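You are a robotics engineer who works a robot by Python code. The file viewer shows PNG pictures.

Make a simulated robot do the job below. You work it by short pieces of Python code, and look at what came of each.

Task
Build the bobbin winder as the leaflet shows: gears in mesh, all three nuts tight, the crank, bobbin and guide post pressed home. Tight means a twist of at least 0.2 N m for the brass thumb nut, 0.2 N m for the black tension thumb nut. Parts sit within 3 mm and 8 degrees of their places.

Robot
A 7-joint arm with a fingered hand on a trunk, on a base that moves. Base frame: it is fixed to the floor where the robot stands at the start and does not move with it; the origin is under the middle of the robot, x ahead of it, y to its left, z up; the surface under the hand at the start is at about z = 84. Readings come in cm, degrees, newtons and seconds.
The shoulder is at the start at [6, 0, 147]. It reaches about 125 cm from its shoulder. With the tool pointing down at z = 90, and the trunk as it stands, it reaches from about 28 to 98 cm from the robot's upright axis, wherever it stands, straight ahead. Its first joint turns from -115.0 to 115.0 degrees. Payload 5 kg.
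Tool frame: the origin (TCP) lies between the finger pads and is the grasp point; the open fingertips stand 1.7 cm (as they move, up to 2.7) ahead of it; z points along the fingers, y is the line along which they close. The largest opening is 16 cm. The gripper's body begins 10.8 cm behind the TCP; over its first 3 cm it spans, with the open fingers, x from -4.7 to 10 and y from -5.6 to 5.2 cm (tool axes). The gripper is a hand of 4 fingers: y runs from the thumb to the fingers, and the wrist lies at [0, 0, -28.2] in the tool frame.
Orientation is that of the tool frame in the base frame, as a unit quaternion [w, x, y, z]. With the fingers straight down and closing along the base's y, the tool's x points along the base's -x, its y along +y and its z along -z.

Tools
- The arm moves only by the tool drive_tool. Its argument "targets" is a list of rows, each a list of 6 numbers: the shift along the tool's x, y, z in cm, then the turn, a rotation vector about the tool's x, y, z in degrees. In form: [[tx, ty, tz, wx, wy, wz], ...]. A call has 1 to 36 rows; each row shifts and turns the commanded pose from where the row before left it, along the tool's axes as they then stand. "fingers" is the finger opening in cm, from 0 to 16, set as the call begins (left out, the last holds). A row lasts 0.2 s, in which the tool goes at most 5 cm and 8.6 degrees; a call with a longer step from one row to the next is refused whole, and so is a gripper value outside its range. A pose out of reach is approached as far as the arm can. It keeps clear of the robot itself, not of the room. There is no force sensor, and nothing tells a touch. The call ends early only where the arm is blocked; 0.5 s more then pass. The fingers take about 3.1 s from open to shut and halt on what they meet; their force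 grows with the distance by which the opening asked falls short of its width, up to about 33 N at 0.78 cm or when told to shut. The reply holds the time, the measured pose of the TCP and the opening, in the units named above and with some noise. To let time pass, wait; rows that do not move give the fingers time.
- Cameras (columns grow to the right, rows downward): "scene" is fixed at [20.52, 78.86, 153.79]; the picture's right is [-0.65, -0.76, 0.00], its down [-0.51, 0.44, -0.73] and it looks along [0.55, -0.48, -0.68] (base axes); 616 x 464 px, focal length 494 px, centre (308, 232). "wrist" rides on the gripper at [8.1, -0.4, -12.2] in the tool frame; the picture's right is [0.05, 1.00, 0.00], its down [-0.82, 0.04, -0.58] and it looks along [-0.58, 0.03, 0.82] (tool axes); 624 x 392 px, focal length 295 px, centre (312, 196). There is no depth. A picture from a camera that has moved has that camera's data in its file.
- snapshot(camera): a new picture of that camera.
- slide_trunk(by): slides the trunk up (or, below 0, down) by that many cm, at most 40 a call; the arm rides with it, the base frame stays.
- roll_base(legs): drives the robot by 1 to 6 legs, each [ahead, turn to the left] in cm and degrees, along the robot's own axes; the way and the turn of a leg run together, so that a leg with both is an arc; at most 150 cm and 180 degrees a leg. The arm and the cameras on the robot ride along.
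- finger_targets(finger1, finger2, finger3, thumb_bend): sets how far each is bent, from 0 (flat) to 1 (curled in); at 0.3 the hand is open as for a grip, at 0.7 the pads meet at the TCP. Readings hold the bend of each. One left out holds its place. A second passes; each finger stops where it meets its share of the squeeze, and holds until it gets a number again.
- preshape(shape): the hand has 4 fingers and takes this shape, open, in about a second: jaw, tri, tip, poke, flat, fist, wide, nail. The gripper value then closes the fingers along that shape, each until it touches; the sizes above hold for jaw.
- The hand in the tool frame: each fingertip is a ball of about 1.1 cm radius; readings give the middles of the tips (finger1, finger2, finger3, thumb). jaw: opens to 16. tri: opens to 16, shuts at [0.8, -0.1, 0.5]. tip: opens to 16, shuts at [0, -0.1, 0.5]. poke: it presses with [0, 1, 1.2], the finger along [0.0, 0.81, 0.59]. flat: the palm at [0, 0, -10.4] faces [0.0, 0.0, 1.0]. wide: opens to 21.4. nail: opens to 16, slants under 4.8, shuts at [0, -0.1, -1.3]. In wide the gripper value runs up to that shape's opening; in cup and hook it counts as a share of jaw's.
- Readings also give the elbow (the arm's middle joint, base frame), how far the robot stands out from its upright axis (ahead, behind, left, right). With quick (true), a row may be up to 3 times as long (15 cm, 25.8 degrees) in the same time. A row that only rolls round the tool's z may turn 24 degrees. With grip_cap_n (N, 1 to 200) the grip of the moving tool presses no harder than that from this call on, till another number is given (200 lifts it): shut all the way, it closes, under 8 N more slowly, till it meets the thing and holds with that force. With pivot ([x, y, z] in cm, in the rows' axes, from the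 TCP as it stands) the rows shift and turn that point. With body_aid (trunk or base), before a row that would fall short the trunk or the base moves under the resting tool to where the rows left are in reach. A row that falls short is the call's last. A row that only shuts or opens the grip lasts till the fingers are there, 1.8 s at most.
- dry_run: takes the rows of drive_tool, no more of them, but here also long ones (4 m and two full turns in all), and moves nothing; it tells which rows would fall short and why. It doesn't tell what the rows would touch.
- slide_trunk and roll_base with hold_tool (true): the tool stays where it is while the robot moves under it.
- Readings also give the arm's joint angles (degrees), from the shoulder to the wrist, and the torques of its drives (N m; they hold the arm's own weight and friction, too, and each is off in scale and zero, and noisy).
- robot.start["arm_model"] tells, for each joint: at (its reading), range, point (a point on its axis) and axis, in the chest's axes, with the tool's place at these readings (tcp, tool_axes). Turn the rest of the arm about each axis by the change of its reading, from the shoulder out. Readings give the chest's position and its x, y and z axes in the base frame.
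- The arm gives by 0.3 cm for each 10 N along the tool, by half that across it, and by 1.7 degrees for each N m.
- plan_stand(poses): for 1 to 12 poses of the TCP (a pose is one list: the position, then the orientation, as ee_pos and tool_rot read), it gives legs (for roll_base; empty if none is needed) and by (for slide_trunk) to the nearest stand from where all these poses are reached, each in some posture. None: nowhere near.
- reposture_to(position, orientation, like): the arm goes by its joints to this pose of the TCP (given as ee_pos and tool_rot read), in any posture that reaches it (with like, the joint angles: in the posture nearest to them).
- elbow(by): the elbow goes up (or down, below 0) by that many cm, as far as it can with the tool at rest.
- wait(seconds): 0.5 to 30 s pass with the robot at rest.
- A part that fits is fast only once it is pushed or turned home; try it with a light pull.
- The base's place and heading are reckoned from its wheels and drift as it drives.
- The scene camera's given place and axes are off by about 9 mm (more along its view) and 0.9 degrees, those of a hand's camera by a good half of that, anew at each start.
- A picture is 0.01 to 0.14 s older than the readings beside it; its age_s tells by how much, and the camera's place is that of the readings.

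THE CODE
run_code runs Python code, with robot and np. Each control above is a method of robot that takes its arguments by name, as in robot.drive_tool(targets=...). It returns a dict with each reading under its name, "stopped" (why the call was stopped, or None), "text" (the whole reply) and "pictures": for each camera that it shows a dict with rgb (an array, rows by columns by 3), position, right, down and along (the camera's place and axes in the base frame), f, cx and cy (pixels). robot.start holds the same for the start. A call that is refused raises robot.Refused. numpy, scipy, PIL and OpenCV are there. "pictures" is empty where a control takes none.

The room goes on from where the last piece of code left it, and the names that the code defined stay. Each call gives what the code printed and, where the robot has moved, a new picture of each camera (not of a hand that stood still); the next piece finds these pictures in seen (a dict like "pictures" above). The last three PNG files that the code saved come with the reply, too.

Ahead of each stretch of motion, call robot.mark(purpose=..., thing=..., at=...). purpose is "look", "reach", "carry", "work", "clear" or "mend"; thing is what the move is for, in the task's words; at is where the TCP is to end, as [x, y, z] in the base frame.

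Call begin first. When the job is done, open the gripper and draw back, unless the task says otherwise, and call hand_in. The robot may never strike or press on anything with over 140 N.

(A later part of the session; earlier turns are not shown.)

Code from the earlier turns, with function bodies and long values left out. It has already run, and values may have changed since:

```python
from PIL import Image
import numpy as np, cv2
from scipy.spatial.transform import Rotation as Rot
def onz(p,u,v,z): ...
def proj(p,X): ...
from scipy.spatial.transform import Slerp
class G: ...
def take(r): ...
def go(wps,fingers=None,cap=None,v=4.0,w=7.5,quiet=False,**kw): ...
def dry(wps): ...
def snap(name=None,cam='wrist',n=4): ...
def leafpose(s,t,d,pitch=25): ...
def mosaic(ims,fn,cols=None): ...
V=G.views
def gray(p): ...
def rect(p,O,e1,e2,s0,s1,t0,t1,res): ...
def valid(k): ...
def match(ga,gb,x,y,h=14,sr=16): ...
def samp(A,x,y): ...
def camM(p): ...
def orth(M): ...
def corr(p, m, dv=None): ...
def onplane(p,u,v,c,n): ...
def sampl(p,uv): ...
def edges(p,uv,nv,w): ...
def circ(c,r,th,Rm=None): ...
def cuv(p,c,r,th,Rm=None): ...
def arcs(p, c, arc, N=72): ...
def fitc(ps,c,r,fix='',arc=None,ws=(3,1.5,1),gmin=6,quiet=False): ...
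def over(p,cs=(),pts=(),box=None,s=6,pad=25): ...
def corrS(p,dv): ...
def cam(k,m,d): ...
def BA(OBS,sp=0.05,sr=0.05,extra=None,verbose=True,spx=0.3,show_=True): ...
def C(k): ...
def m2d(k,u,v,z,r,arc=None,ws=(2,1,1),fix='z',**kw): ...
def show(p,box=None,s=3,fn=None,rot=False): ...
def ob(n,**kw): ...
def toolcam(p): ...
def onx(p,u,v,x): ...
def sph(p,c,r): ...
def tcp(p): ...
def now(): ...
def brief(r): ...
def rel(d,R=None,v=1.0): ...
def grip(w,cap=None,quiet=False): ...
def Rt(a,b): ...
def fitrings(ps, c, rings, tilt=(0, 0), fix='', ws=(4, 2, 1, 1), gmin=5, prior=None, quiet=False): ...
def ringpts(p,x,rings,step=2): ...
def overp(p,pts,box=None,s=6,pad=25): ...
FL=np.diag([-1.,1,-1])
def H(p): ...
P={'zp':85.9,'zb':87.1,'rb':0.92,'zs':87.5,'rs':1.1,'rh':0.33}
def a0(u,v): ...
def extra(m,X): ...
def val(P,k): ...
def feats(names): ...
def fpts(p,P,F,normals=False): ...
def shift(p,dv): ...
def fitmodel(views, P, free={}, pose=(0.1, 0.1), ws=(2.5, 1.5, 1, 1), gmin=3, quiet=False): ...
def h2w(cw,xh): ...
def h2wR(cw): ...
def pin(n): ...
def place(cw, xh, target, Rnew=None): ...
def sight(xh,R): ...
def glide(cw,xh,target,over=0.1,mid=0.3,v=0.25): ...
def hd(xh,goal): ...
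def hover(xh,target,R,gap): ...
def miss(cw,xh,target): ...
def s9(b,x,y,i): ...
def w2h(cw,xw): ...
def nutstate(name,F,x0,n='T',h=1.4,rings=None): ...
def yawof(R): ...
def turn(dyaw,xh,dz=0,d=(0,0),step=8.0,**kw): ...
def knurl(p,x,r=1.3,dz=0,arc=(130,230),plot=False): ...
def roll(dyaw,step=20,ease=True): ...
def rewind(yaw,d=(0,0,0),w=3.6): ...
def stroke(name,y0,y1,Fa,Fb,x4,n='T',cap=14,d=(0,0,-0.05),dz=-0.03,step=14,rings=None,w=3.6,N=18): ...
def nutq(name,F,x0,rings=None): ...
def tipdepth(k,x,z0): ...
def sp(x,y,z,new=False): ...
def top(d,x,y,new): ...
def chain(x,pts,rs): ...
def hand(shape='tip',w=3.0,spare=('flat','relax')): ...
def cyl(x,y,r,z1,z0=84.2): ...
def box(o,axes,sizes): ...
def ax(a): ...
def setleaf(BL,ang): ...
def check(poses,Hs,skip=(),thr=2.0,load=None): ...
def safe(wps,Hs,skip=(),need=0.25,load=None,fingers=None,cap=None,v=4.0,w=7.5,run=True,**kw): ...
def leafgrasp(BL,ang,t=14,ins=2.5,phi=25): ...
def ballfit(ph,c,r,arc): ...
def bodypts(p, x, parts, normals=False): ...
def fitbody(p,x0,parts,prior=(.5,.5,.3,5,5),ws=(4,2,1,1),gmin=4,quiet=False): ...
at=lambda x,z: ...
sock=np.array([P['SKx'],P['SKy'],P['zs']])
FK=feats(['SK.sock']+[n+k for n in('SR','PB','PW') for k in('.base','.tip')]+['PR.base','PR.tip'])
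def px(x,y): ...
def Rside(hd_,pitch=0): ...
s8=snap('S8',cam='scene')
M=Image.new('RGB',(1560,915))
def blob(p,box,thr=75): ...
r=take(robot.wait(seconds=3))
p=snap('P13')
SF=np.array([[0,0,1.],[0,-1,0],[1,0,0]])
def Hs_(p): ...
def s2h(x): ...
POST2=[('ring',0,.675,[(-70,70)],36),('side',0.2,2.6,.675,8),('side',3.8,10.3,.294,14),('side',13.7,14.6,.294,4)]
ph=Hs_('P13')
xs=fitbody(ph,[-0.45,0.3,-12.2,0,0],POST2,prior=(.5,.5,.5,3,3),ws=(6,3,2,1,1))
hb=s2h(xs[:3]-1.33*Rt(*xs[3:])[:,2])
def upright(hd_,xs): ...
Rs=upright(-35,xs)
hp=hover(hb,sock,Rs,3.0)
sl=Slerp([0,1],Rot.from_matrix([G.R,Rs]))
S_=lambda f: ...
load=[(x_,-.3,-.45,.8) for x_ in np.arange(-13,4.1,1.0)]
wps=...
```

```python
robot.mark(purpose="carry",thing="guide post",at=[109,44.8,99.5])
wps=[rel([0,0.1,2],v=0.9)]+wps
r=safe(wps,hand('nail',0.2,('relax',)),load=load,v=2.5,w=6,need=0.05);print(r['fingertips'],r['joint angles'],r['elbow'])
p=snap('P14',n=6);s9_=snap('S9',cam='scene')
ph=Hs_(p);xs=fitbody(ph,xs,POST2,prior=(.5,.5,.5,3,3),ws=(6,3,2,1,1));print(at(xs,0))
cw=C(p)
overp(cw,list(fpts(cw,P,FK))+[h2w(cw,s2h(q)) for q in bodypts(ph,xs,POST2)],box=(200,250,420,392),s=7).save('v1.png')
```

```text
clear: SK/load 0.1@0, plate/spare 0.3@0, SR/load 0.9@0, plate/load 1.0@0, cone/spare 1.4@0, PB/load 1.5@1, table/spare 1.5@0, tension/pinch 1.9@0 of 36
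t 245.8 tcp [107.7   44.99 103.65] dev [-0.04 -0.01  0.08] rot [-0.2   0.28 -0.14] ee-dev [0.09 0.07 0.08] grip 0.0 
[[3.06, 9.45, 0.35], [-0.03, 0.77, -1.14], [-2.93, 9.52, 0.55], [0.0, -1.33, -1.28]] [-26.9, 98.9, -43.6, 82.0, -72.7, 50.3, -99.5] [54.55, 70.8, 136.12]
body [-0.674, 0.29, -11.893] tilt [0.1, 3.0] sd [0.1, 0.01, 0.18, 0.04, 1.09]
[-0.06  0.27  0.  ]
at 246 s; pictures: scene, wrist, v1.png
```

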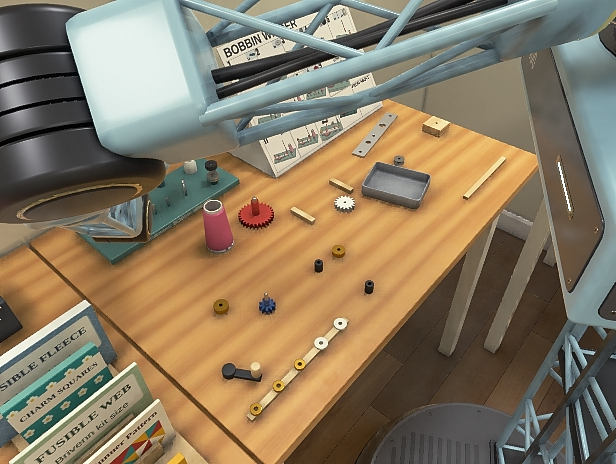

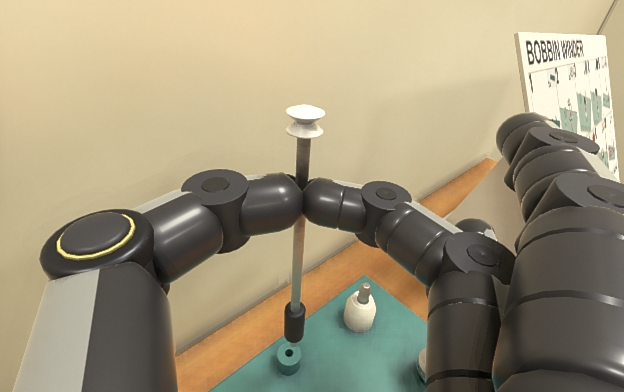

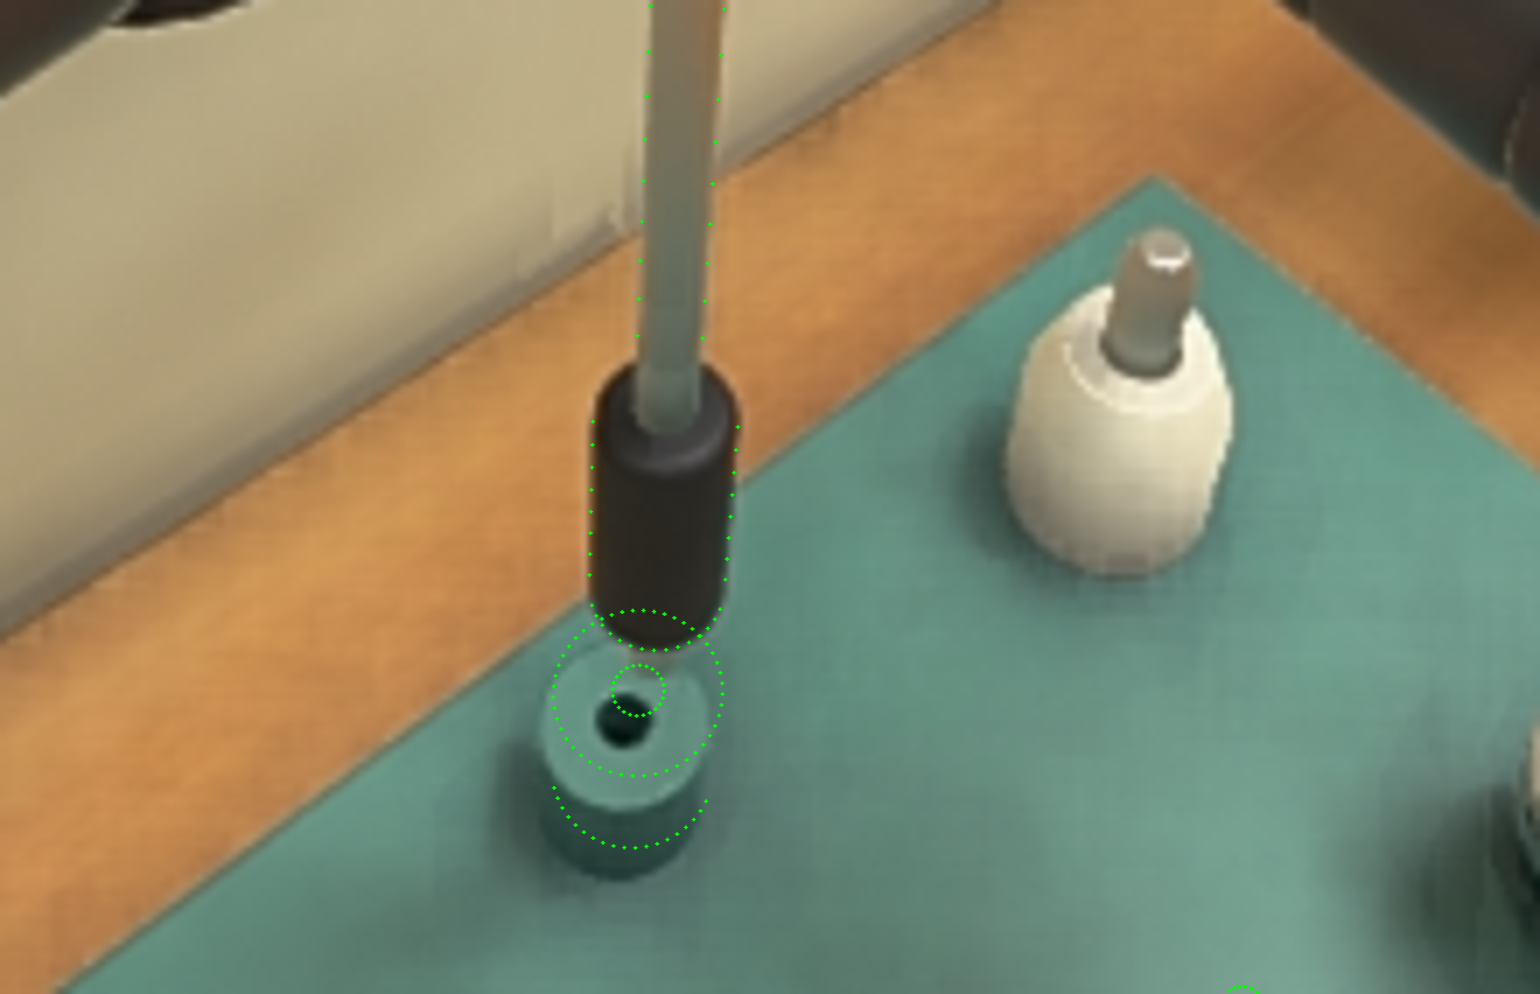

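```python
PA=np.radians(6.36);pf=np.array([np.cos(PA),np.sin(PA),0]);pl=np.array([-np.sin(PA),np.cos(PA),0]);PO=np.array([P['SRx'],P['SRy'],0])
def pw(a,b,z): return PO+a*pf+b*pl+[0,0,z]
_fp=fpts
def fpts(p,P,F,normals=False):
    Xs=[];Ns=[]
    for f in F:
        if f[0]=='line':
            A,B=f[1](P),f[2](P);q=A+np.linspace(0,1,f[3])[:,None]*(B-A);Xs.append(q)
            if normals:u=proj(p,B)-proj(p,A);u/=np.linalg.norm(u);Ns.append(np.tile([u[1],-u[0]],(f[3],1)))
        else:
            o=_fp(p,P,[f],normals)
            if normals:Xs.append(o[0]);Ns.append(o[1])
            else:Xs.append(o)
    return (np.concatenate(Xs),np.concatenate(Ns)) if normals else np.concatenate(Xs)
P.update(aB=9.2,bR=-12.1,bL=21.7,rH=1.36,zH=88.91)
back=lambda b0,b1,n=10:('line',lambda P:pw(P['aB'],b0,P['zp']-.05),lambda P:pw(P['aB'],b1,P['zp']-.05),n)
right=lambda a0,a1,n=8:('line',lambda P:pw(a0,P['bR'],P['zp']-.05),lambda P:pw(a1,P['bR'],P['zp']-.05),n)
left=lambda a0,a1,n=8:('line',lambda P:pw(a0,P['bL'],P['zp']-.05),lambda P:pw(a1,P['bL'],P['zp']-.05),n)
c8=C('P8');_,(c8,)=fitmodel([(c8,FK)],P,ws=(4,2,1,1),quiet=True)
for q in[(150,137),(495,151),(545,100)]:
    w_=onz(c8,*q,85.86)-PO;print(w_@pf,w_@pl)
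w_=onz(c8,150,137,85.86)-PO;P['aB']=w_@pf;P['bR']=w_@pl;P['bL']=(onz(c8,545,100,85.86)-PO)@pl
FH=[('ring',('SPx','SPy'),'zp','rH',[(-60,60)],36)]
Q,_=fitmodel([(c8,[back(-11,0),back(4,15),right(2,8),left(0,5)]+FH)],P,dict(aB=.2,bR=.2,bL=.2,rH=.03),pose=(.001,.001),ws=(3,1.5,1));P.update(Q)
FS=[('ring',('SKx','SKy'),'zs','rs',[(-100,100)],48),('ring',('SKx','SKy'),'zp','rs',[(-70,70)],48),('ring',('SKx','SKy'),'zs','rh',None,24)]
FS2=FS+FH+feats(['SP.tip'])+[back(-11,-3),back(4,7),right(4,8.5)]
c0_=C(p);c0_=shift(c0_,np.r_[onz(c0_,291.2,348.6,87.5)-onz(c0_,289.2,353,87.5),0,0,0])
_,(cw,)=fitmodel([(c0_,FS2)],P,pose=(.3,.25),ws=(3,2,1,1))
POST3=POST2+[('ring',16.0,.8,[(0,355)],36),('ring',14.95,.8,[(-80,80)],36),('ring',3.0,.294,[(-60,60)],24)]
xs=fitbody(ph,[-0.67,.29,-11.9,0,1.2],POST3,prior=(.5,.5,.5,3,3),ws=(4,2,1,1));print(at(xs,0))
hb=s2h(xs[:3]-1.33*Rt(*xs[3:])[:,2]);miss(cw,hb,sock);print('axis',h2wR(cw)@s2h(Rt(*xs[3:])[:,2]))
mosaic([overp(cw,list(fpts(cw,P,FS2))+[h2w(cw,s2h(q)) for q in bodypts(ph,xs,POST3)],box=(240,260,400,392),s=7),overp(ph,list(bodypts(ph,xs,POST3)),box=(275,95,335,165),s=12)][:2],'v1.png') if False else None
M=Image.new('RGB',(1850,924));M.paste(overp(cw,list(fpts(cw,P,FS2))+[h2w(cw,s2h(q)) for q in bodypts(ph,xs,POST3)]+[h2w(cw,hb)],box=(240,260,400,392),s=7),(0,0));M.paste(overp(ph,list(bodypts(ph,xs,POST3)),box=(275,95,335,165),s=12),(1125,0));M.save('v1.png')
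```

```text
9.331126922991208 -11.300547984439785
9.361049534576477 19.380288159562173
4.515297150623958 21.62455113826273
{'aB': (np.float64(9.392), np.float64(0.009)), 'bR': (np.float64(-11.401), np.float64(0.011)), 'bL': (np.float64(21.373), np.float64(0.013)), 'rH': (np.float64(1.328), np.float64(0.011))}
view [-0.0, 0.0, -0.0, 0.0, 0.0, -0.0] sd [0.0, 0.0, 0.0, 0.0, 0.0, 0.0]
view [-0.082, 0.164, -0.024, -0.236, -0.247, -0.259] sd [0.06, 0.06, 0.05, 0.13, 0.12, 0.08]
body [-0.361, 0.293, -12.53] tilt [0.2, 5.7] sd [0.01, 0.01, 0.02, 0.04, 0.16]
[0.9  0.25 0.  ]
gap 2.35 miss at meeting [ 0.36 -0.57] pdev [ 0.1  -0.25  0.12]
axis [ 0.05 -0.02  1.  ]
at 246 s; pictures: v1.png
```

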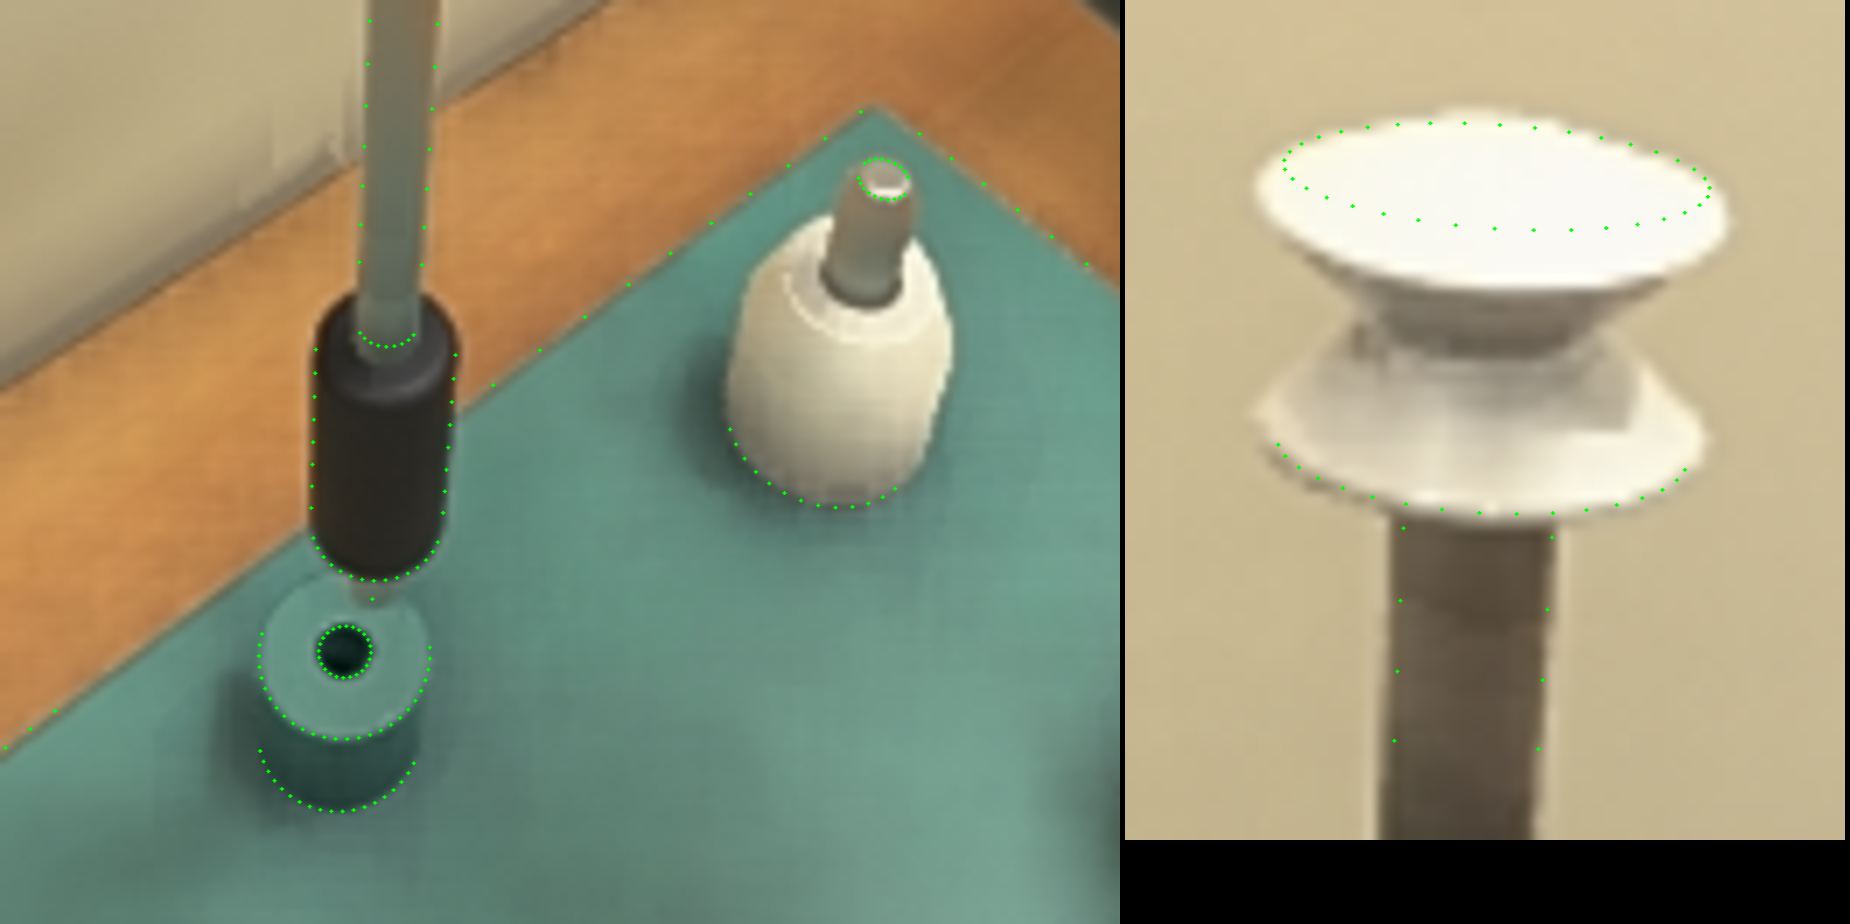

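```python
import inspect
p=V['P14'];show(p,None,2,'a.png');
xs=np.array([-0.7,0.29,-11.9,0.1,1.2])
im=overp(ph,bodypts(ph,xs,POST2),box=(200,0,420,392),s=4);im.save('b.png')
show(p,(255,310,325,375),14,'c.png')
print(G.p,G.R,G.last['text'])
```

```text
[107.74  45.   103.58] [[-0.03 -0.57  0.82]
 [ 0.03 -0.82 -0.57]
 [ 1.    0.01  0.05]] clock: 245.8
ee_pos: [107.83, 45.07, 103.66]
tool_rot: [0.224, 0.659, -0.205, 0.688]
grip_width: 0.0
shape: nail
bend: [0.27, 0.75, 0.27, 0.85]
fingertips: [[3.06, 9.45, 0.35], [-0.03, 0.77, -1.14], [-2.93, 9.52, 0.55], [0.0, -1.33, -1.28]]
joint angles: [-26.9, 98.9, -43.6, 82.0, -72.7, 50.3, -99.5]
joint torques: [-1.05, -43.93, -16.96, -1.84, -0.62, 1.79, 0.1]
elbow: [54.55, 70.8, 136.12]
joints allow a turn about the tool's z of: [100.0, -70.0]
trunk travel left (down, up): [-82.5, 16.5]
robot x, y, heading: [24.7, 25.3, 35.5]
stands out: [85.6, 31.0, 35.0, 37.1]
chest position: [24.51, 25.32, 147.01]
chest axes: [[0.8149, 0.5796, -0.0002], [-0.5796, 0.8149, -0.0002], [0.0, 0.0002, 1.0]]
at 246 s; pictures: a.png, b.png, c.png
```

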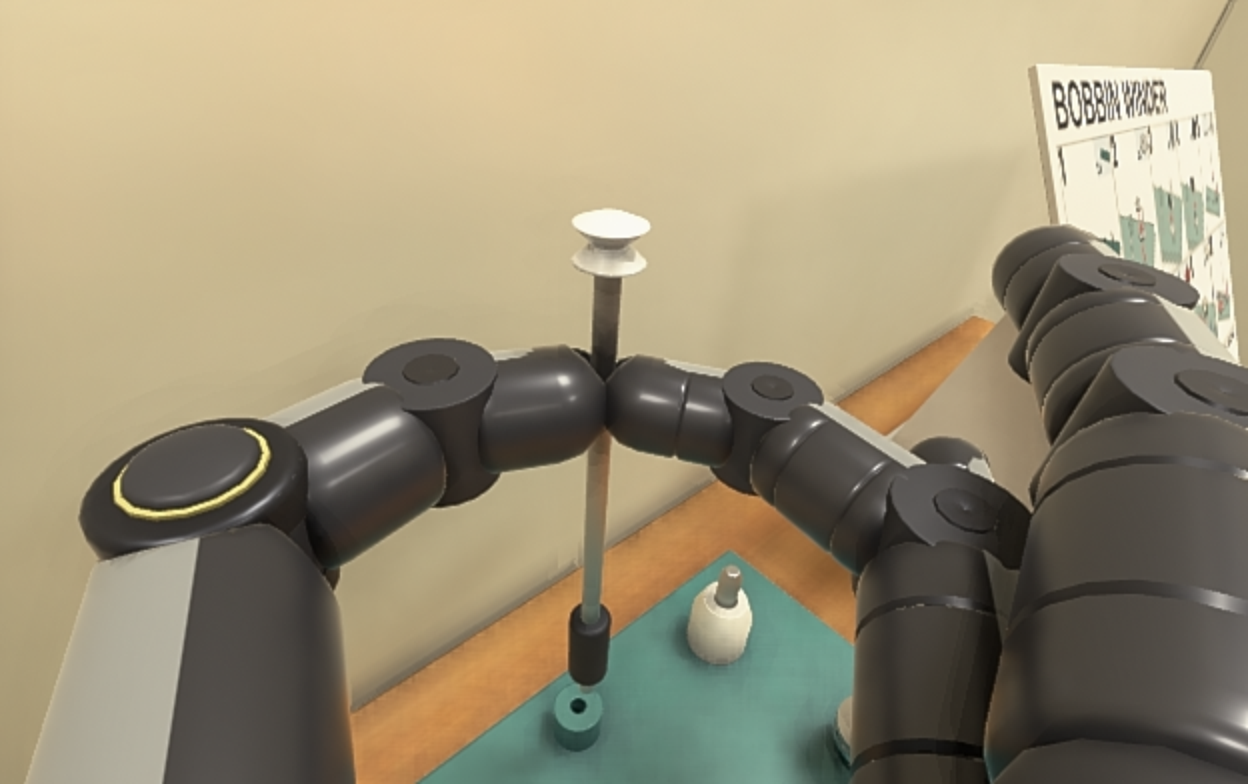

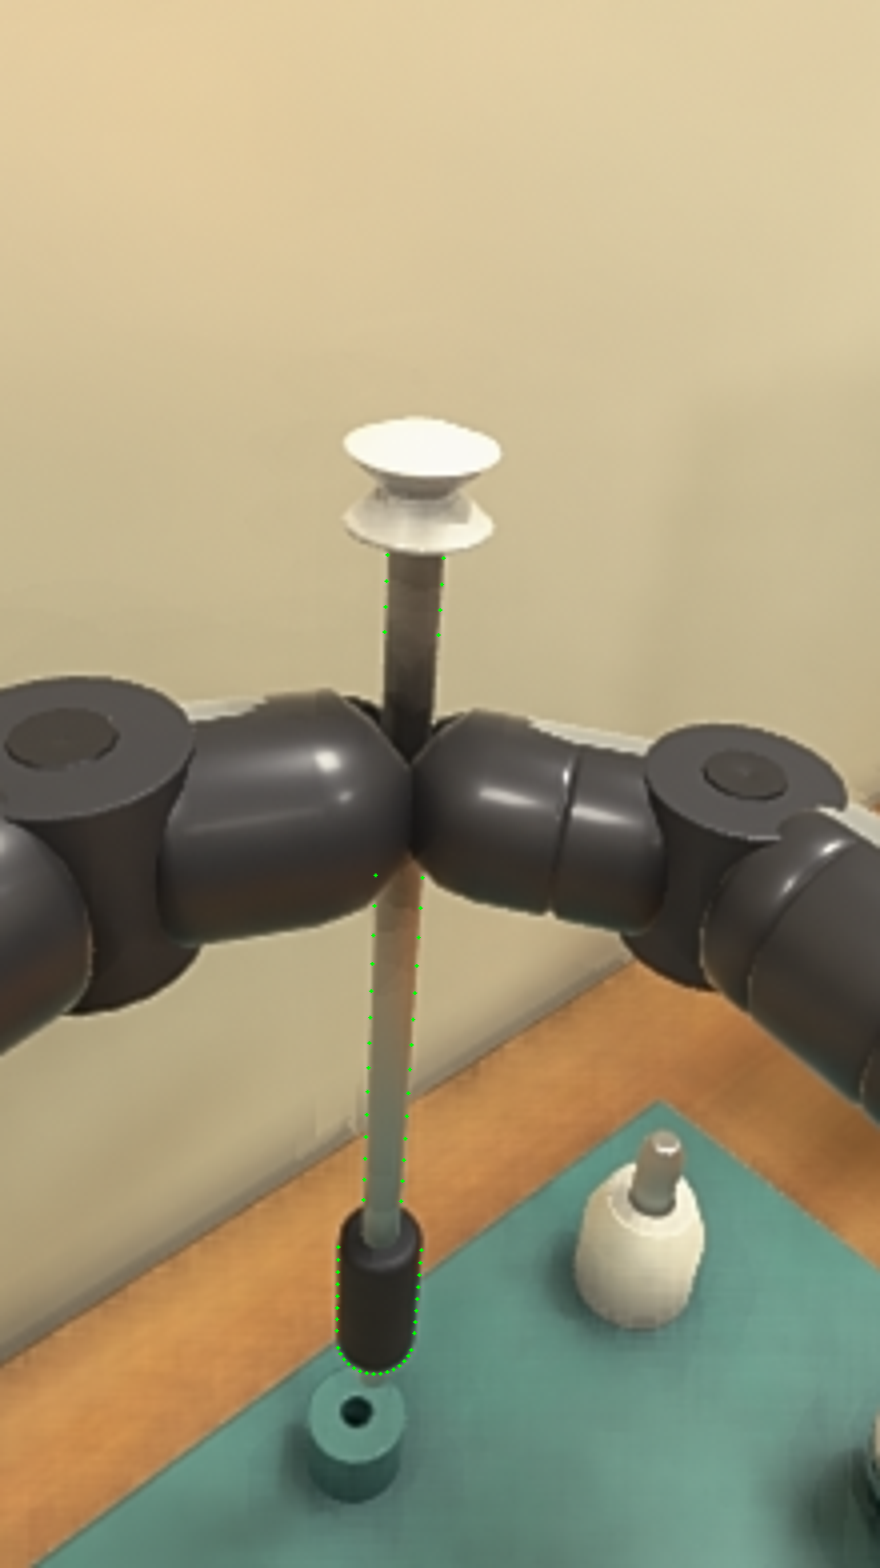

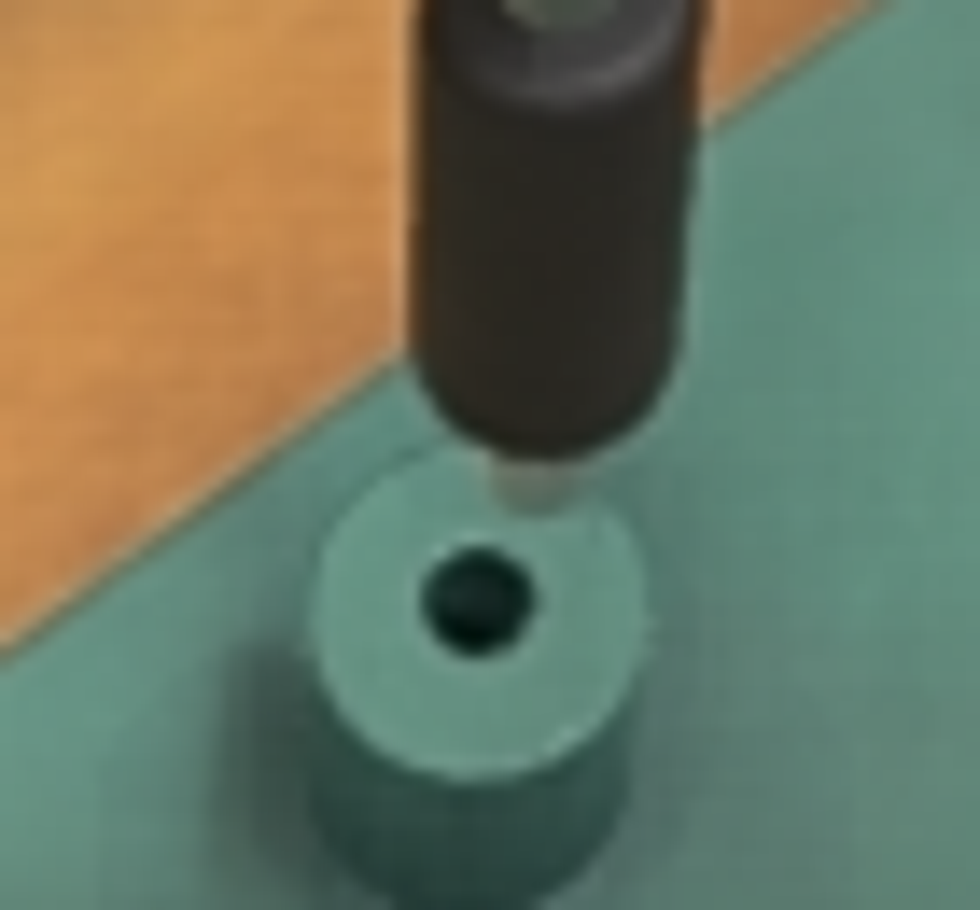

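```python
a=fitc(ph,[-0.45,0.27,3.96],0.8,fix='r',ws=(3,1.5,1));b=fitc(ph,[-0.45,0.27,2.95],0.8,fix='r',arc=[(-100,100)])
POST4=POST2+[('ring',15.86,0.8,[(0,355)],36),('ring',14.86,0.8,[(-80,80)],36)]
xs=fitbody(ph,[-0.7,0.29,-11.9,0.1,1.2],POST4,prior=(.3,.3,.2,2,2),ws=(2,1,1))
print(at(xs,0))
overp(ph,bodypts(ph,xs,POST4),box=(260,90,350,370),s=6).save('b.png')
```

```text
c [-0.072, 0.246, 3.755] r 0.800 med 0.14 n 72
c [0.285, 0.24, 2.81] r 0.800 med 0.17 n 41
body [-0.592, 0.293, -12.029] tilt [0.1, 1.1] sd [0.01, 0.01, 0.02, 0.03, 0.14]
[-0.36  0.26  0.  ]
at 246 s; pictures: b.png
```

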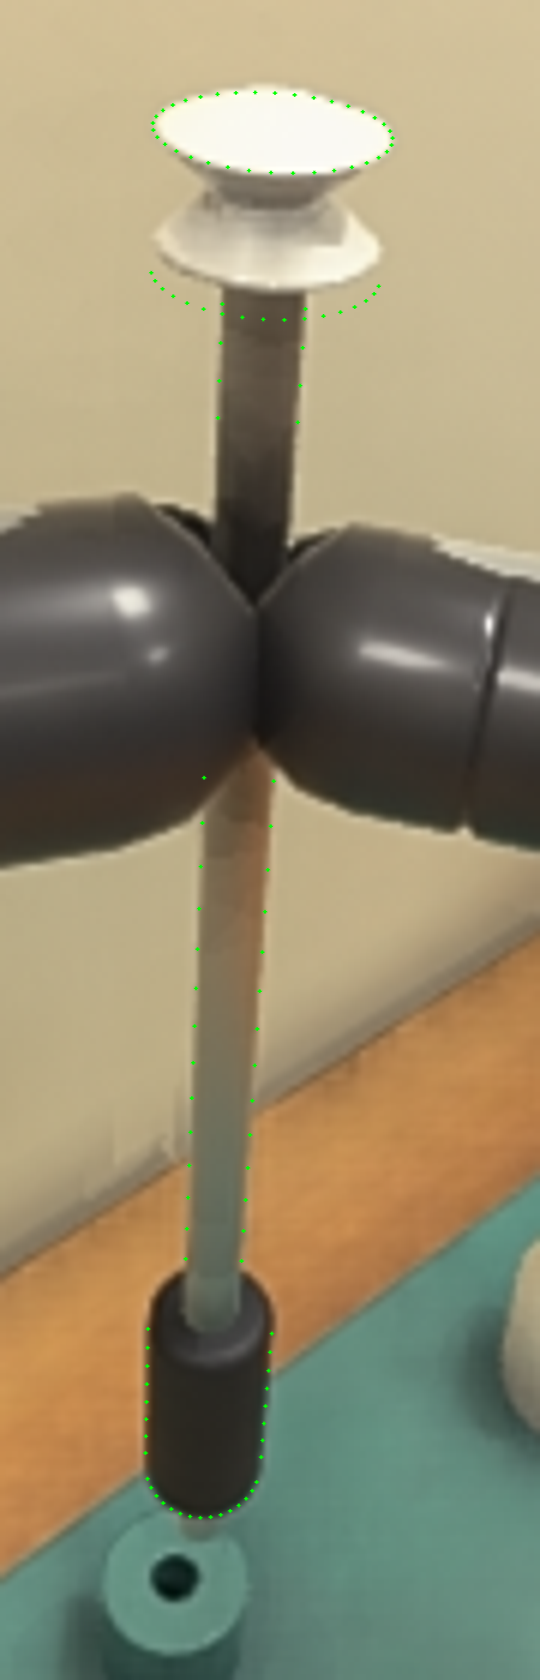

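```python
ax=Rt(*xs[3:])[:,2]
for L in(1.1,1.3,1.5):
    for r_ in (0.2,0.28): print(L,r_,proj(ph,xs[:3]-L*ax+[-r_,0,0]).round(1),end=' | ')
Ltip=1.3
xt=s2h(xs[:3]-Ltip*ax)
aw=h2wR(cw)@s2h(ax);print('axis world',aw,'tip',h2w(cw,xt),'sock',sock)
rv=np.cross(aw,[0,0,1]);Rn=Rot.from_rotvec(rv).as_matrix()@G.R
tgt=np.array([P['SKx'],P['SKy'],P['zs']]);print(tgt)
s=sight(xt,Rn);pn,_=place(cw,xt,tgt-0.7*s,Rn);print(s,pn)
robot.mark(purpose='carry',thing='guide post',at=pn.round(1).tolist())
go([(pn,Rn,0.6)])
p=snap('P15');ph=Hs_(p)
_,(cw,)=fitmodel([(C(p),FS2)],P,pose=(0.2,0.3))
xs=fitbody(ph,xs,POST2+[('ring',15.86,0.8,[(0,355)],36)],prior=(.3,.3,.2,2,2),ws=(2,1,1))
ax=Rt(*xs[3:])[:,2];xt=s2h(xs[:3]-Ltip*ax);print(h2wR(cw)@s2h(ax));miss(cw,xt,tgt)
overp(cw,fpts(cw,P,FS2),s=4).save('a.png');show(p,(265,315,325,375),14,'c.png')
```

```text
1.1 0.2 [293.3 344.8] | 1.1 0.28 [293.2 345.9] | 1.3 0.2 [293.2 346.3] | 1.3 0.28 [293.1 347.4] | 1.5 0.2 [293.1 347.8] | 1.5 0.28 [293.  348.9] | axis world [-0.02  0.03  1.  ] tip [107.94  44.82  90.36] sock [108.81  44.51  87.49]
[108.81  44.51  87.49]
[ 0.45 -0.31 -1.  ] [108.54  44.55 101.4 ]
t 247.3 tcp [108.45  44.44 101.39] dev [-0.09 -0.11 -0.01] rot [-0.11  0.09  0.28] ee-dev [-0.13  0.03  0.08] grip 0.0 
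view [-0.037, 0.004, -0.087, -0.255, -0.282, -0.279] sd [0.05, 0.06, 0.05, 0.13, 0.12, 0.08]
body [-0.584, 0.288, -12.026] tilt [0.1, 1.0] sd [0.01, 0.01, 0.02, 0.03, 0.16]
[-0. -0.  1.]
gap 0.56 miss at meeting [-0.23  0.11] pdev [-0.12 -0.19 -0.02]
at 247 s; pictures: scene, wrist, a.png, c.png
```

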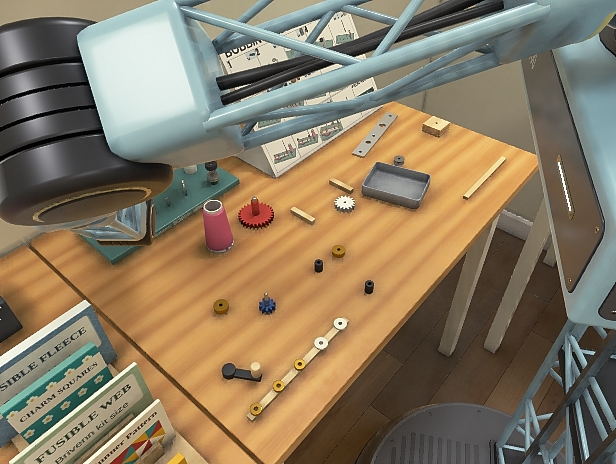

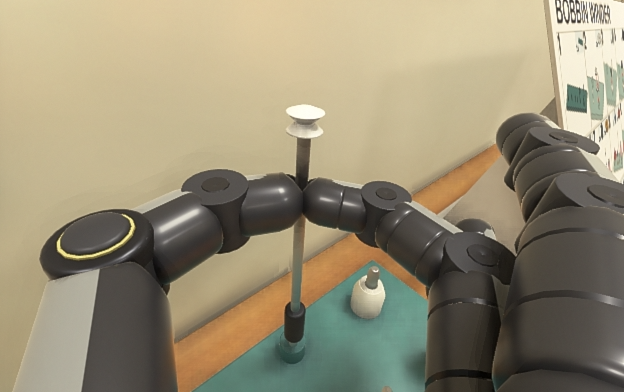

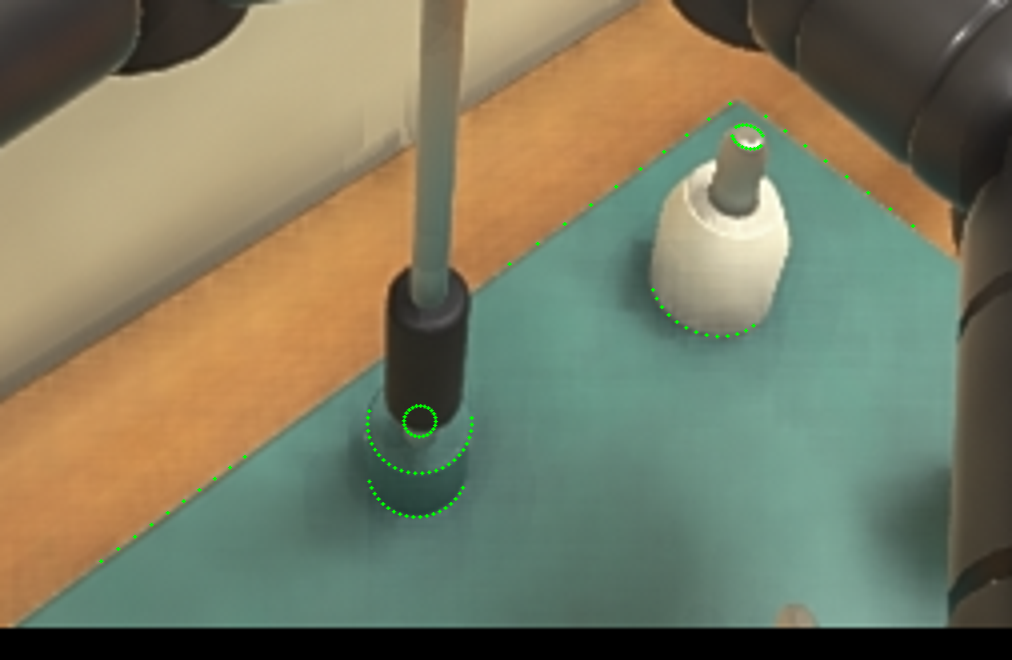

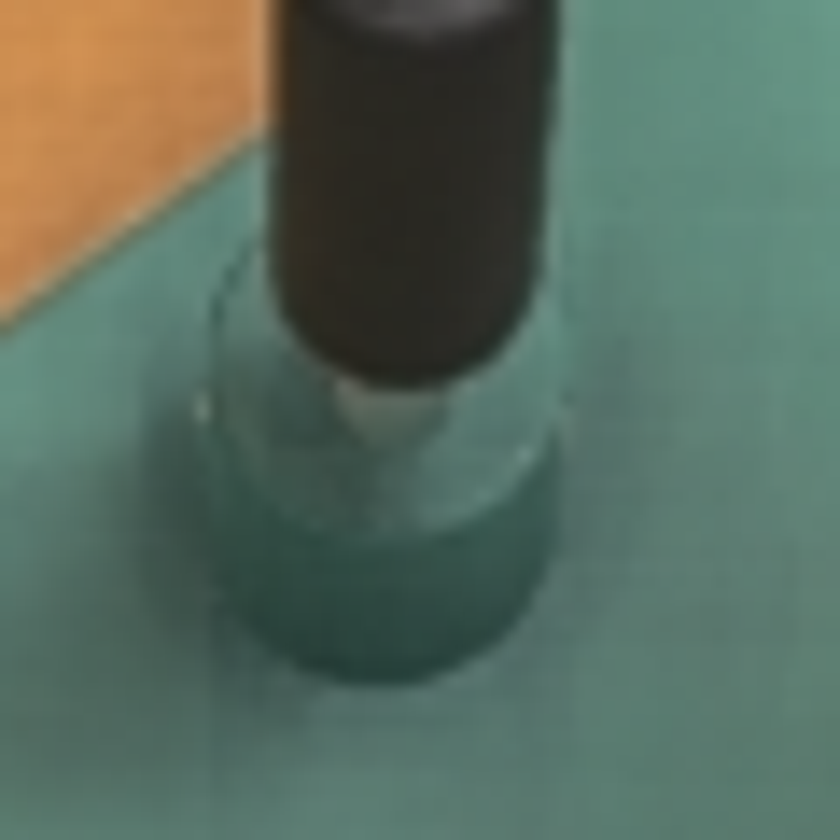

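```python
w_=glide(cw,xt,tgt,over=0.08,mid=0.3,v=0.2);w_.append((w_[-1][0]+[0,0,-0.45],G.R,0.2))
go(w_)
def postcheck(name):
    global p,ph,cw,xs,ax,xt
    p=snap(name);ph=Hs_(p)
    _,(cw,)=fitmodel([(C(p),[f for f in FS2 if f[3]!='rh'])],P,pose=(0.2,0.3))
    xs=fitbody(ph,xs,POST2+[('ring',15.86,0.8,[(0,355)],36)],prior=(.3,.3,.2,2,2),ws=(4,2,1,1))
    ax=Rt(*xs[3:])[:,2];xt=s2h(xs[:3]-Ltip*ax);print('axis',(h2wR(cw)@s2h(ax)).round(3).tolist(),'tip',h2w(cw,xt)-tgt,'foot',h2w(cw,s2h(xs[:3]))-tgt,'torq',G.last['joint_torques'] if 'joint_torques' in G.last else list(G.last))
    show(p,(265,295,325,375),11,'c.png')
postcheck('P16')
```

```text
t 249.3 tcp [108.93  44.38 100.51] dev [-0.12  0.13  0.19] rot [-0.12 -0.01  0.37] ee-dev [-0.11  0.08  0.16] grip 0.0 
view [-0.001, -0.123, -0.009, -0.321, -0.229, -0.352] sd [0.05, 0.06, 0.04, 0.13, 0.12, 0.08]
body [-0.585, 0.263, -12.026] tilt [0.0, 1.1] sd [0.01, 0.01, 0.02, 0.03, 0.16]
axis [-0.004, 0.002, 1.0] tip [ 0.01  0.04 -0.25] foot [0.01 0.04 1.05] torq ['stopped', 'text', 'clock', 'ee_pos', 'tool_rot', 'grip_width', 'shape', 'bend', 'fingertips', 'joint angles', 'joint torques', 'elbow', "joints allow a turn about the tool's z of", 'trunk travel left (down, up)', 'robot x, y, heading', 'stands out', 'chest position', 'chest axes', 'pictures']
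at 249 s; pictures: scene, wrist, c.png
```

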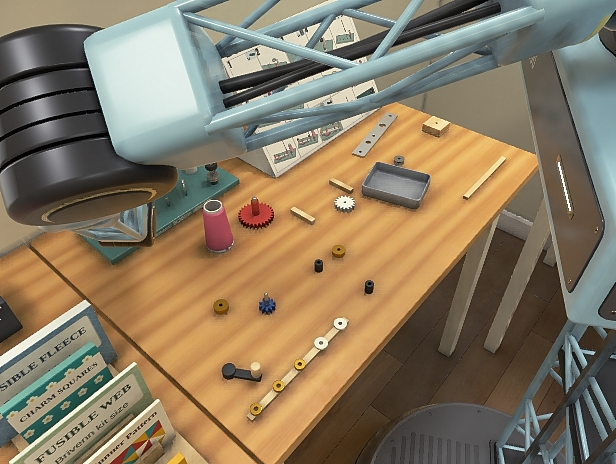

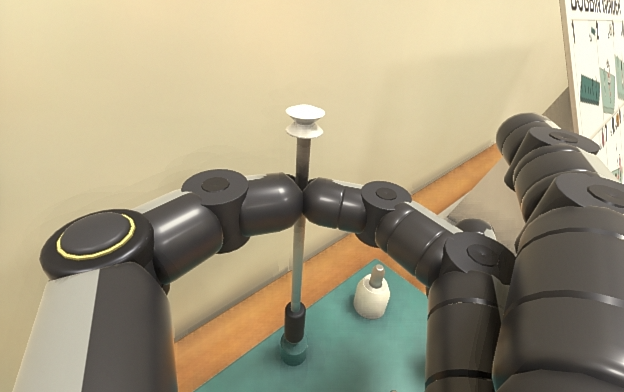

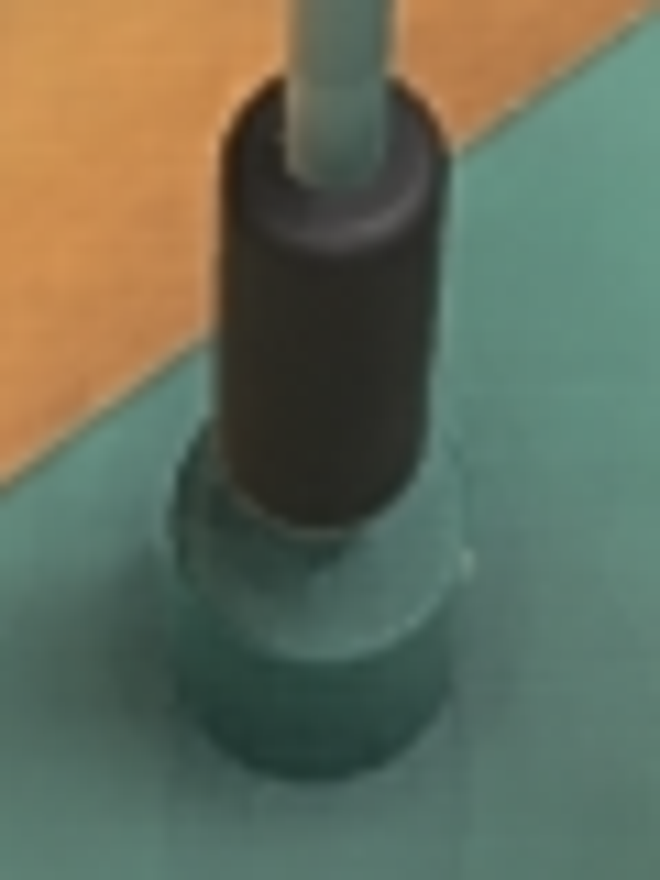

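```python
print(G.last['joint torques'])
robot.mark(purpose='work',thing='guide post',at=(G.p+[0,0,-1.4]).round(1).tolist())
go([rel([0,0,-1.4],v=0.3)],fingers=0,cap=24)
print(G.last['joint torques'])
postcheck('P17')
```

```text
[-0.52, -43.26, -15.27, -0.65, -0.42, 1.86, 0.04]
t 250.9 tcp [108.87  44.24  99.6 ] dev [-0.18 -0.01  0.69] rot [-0.31 -0.18  0.31] ee-dev [-0.08  0.02  0.67] grip 0.0 
[-0.26, -35.97, -6.94, -0.26, 0.19, -1.86, 0.24]
view [0.059, -0.225, 0.012, 0.132, -0.23, -0.093] sd [0.05, 0.06, 0.04, 0.14, 0.12, 0.09]
body [-0.715, 0.27, -12.001] tilt [-0.0, 1.5] sd [0.01, 0.01, 0.02, 0.03, 0.15]
axis [-0.001, -0.006, 1.0] tip [-0.02  0.04 -1.16] foot [-0.02  0.03  0.14] torq ['stopped', 'text', 'clock', 'ee_pos', 'tool_rot', 'grip_width', 'shape', 'bend', 'fingertips', 'joint angles', 'joint torques', 'elbow', "joints allow a turn about the tool's z of", 'trunk travel left (down, up)', 'robot x, y, heading', 'stands out', 'chest position', 'chest axes', 'pictures']
at 251 s; pictures: scene, wrist, c.png
```

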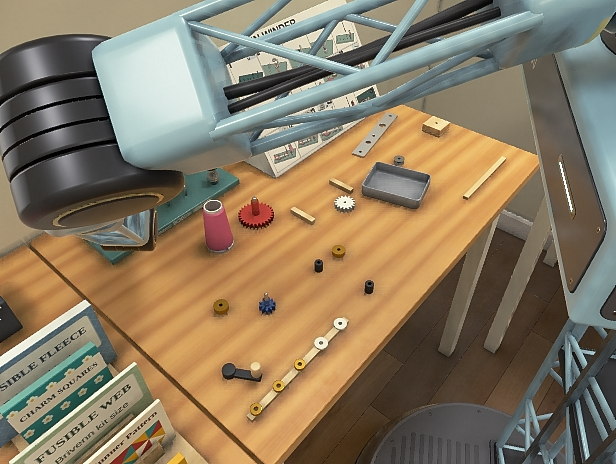

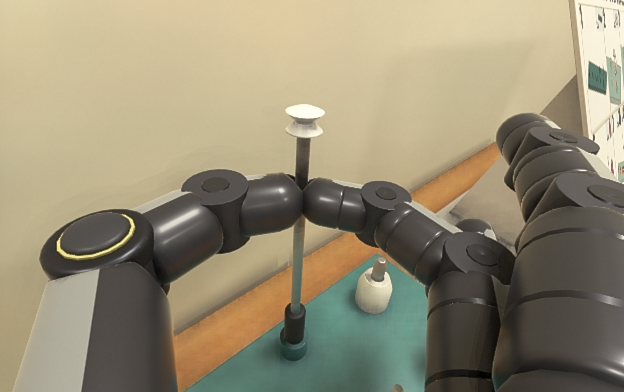

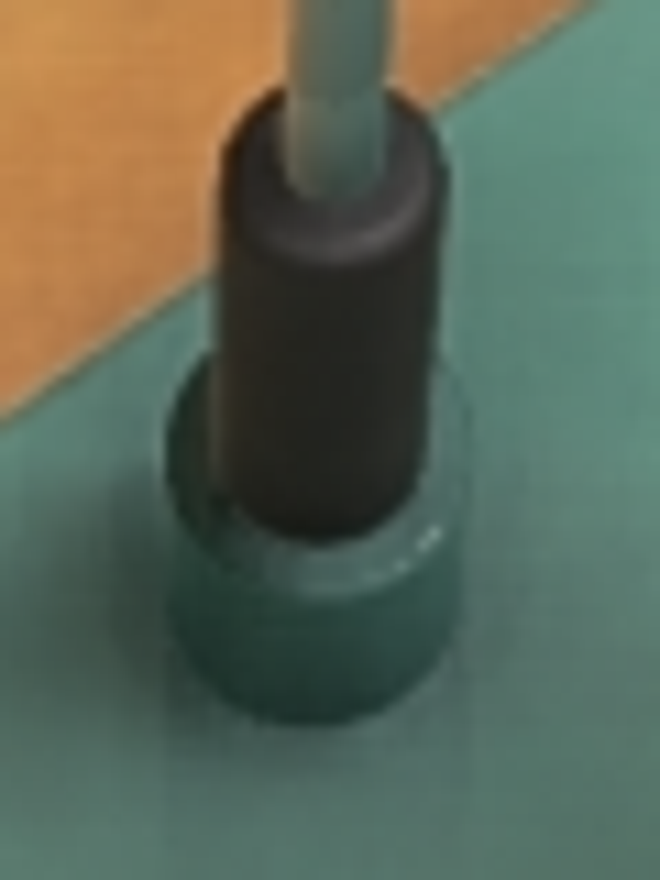

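```python
go([rel([0,0,-0.55],v=0.2)],fingers=0,cap=32)
print(G.last['joint torques'])
postcheck('P18')
print(robot.start['arm_model'])
```

```text
t 251.9 tcp [108.8   44.32  99.52] dev [-0.25  0.08  1.16] rot [-0.28 -0.44  0.39] ee-dev [-0.08  0.04  1.18] grip 0.0 
[0.78, -28.03, -0.32, -1.67, 0.57, -5.52, -0.02]
view [0.133, -0.319, 0.056, 0.199, -0.245, -0.126] sd [0.05, 0.06, 0.05, 0.14, 0.12, 0.09]
body [-0.747, 0.22, -11.967] tilt [-0.2, 1.9] sd [0.01, 0.01, 0.02, 0.03, 0.16]
axis [0.002, -0.009, 1.0] tip [-0.03  0.04 -1.17] foot [-0.03  0.02  0.13] torq ['stopped', 'text', 'clock', 'ee_pos', 'tool_rot', 'grip_width', 'shape', 'bend', 'fingertips', 'joint angles', 'joint torques', 'elbow', "joints allow a turn about the tool's z of", 'trunk travel left (down, up)', 'robot x, y, heading', 'stands out', 'chest position', 'chest axes', 'pictures']
{'at': [26.89, 43.48, 4.53, 119.31, -10.38, 17.56, -103.69], 'range': [[-112.0, 112.0], [-18.0, 155.0], [-147.0, 147.0], [2.0, 147.0], [-164.0, 164.0], [-115.0, 115.0], [-172.0, 172.0]], 'point': [[6.2, -0.2, -10.0], [6.22, -0.22, 0.0], [15.43, -4.89, 10.84], [39.85, -16.92, 33.18], [47.9, -19.66, 20.39], [57.04, -21.86, -9.51], [57.03, -21.85, -16.51]], 'axis': [[-0.0016, 0.0016, -1.0], [0.4523, 0.8918, 0.0007], [0.6148, -0.3124, 0.7242], [0.3999, 0.9149, 0.0552], [0.2917, -0.07, -0.9539], [0.2368, 0.9716, 0.0011], [-0.0016, 0.0016, -1.0]], 'slides': [False, False, False, False, False, False, False], 'tcp': [57.0, -21.81, -37.68], 'tool_axes': [[-1.0, 0.0001, 0.0016], [0.0001, 1.0, 0.0016], [-0.0016, 0.0016, -1.0]]}
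at 252 s; pictures: scene, wrist, c.png
```

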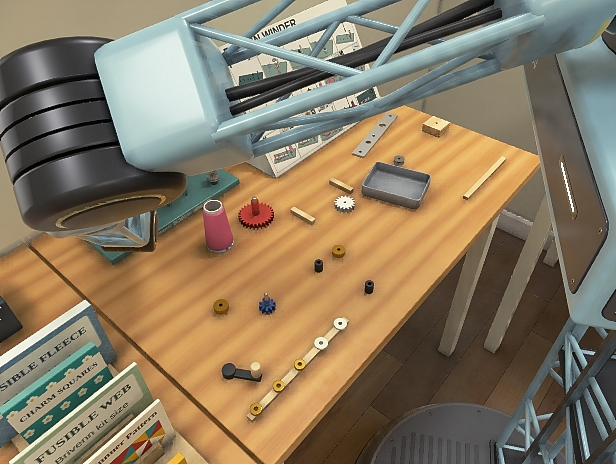

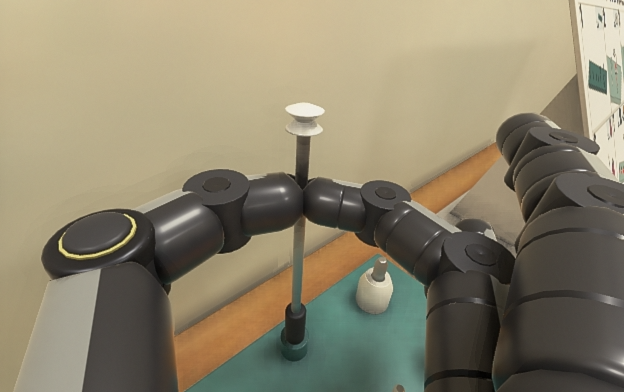

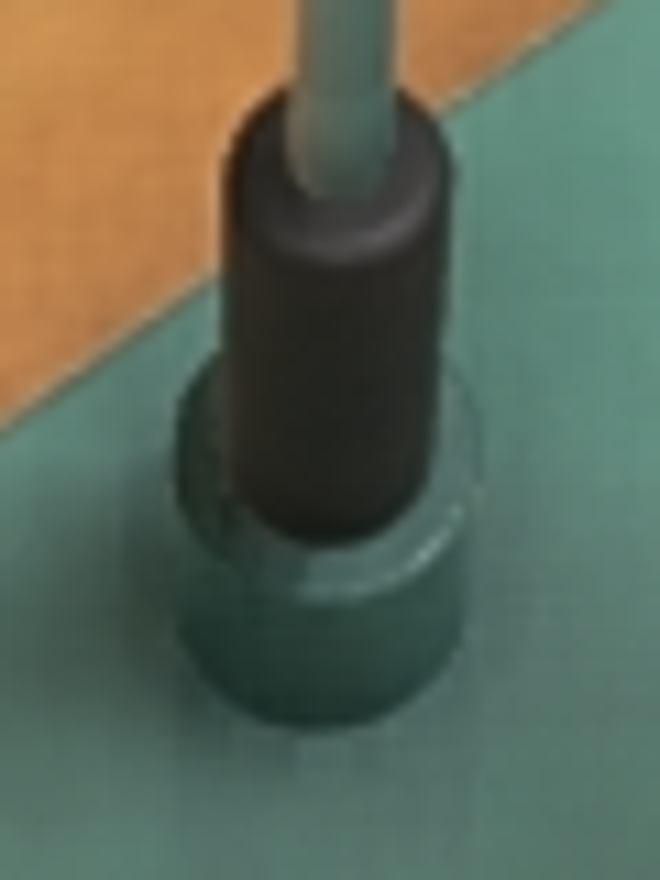

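```python
AM=robot.start['arm_model']
def jac(r):
    q=np.array(r['joint angles']);T=np.eye(3);t=np.zeros(3);A=[];Pp=[]
    for i in range(7):
        a=T@np.array(AM['axis'][i]);p_=T@np.array(AM['point'][i])+t;A.append(a);Pp.append(p_)
        Rr=Rot.from_rotvec(a/np.linalg.norm(a)*(q[i]-AM['at'][i]),degrees=True).as_matrix();T=Rr@T;t=Rr@(t-p_)+p_
    tcp=T@np.array(AM['tcp'])+t;Cx=np.array(r['chest axes']).T
    return np.array([np.r_[Cx@np.cross(a,tcp-p_)/100,Cx@a] for a,p_ in zip(A,Pp)])
def force(r0,r1=None):
    r1=r1 or G.last;J=jac(r1)[:,:3];d=np.array(r1['joint torques'])-np.array(r0['joint torques']);w=1/np.array([1.5,1.5,1,1,.3,.3,.3])
    return np.linalg.lstsq(J*w[:,None],d*w,rcond=None)[0].round(1)
r0=V['P16']['read'];print('press',force(r0))
go([rel([0,0,1.22],v=0.35)])
print('pull',force(r0))
postcheck('P19')
```

```text
press [  1.8  -1.4 -26.7]
t 253.2 tcp [108.81  44.33  99.5 ] dev [-0.24  0.08 -0.09] rot [0.02 0.24 0.33] ee-dev [-0.11  0.03 -0.03] grip 0.0 
pull [-0.8 -0.8  2.4]
view [0.161, 0.075, -0.102, -0.074, -0.279, -0.15] sd [0.06, 0.08, 0.07, 0.2, 0.15, 0.12]
body [-0.606, 0.276, -11.985] tilt [-0.0, 1.3] sd [0.01, 0.01, 0.02, 0.03, 0.15]
axis [0.002, -0.006, 1.0] tip [ 0.03  0.36 -1.33] foot [ 0.03  0.35 -0.03] torq ['stopped', 'text', 'clock', 'ee_pos', 'tool_rot', 'grip_width', 'shape', 'bend', 'fingertips', 'joint angles', 'joint torques', 'elbow', "joints allow a turn about the tool's z of", 'trunk travel left (down, up)', 'robot x, y, heading', 'stands out', 'chest position', 'chest axes', 'pictures']
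at 253 s; pictures: scene, wrist, c.png
```

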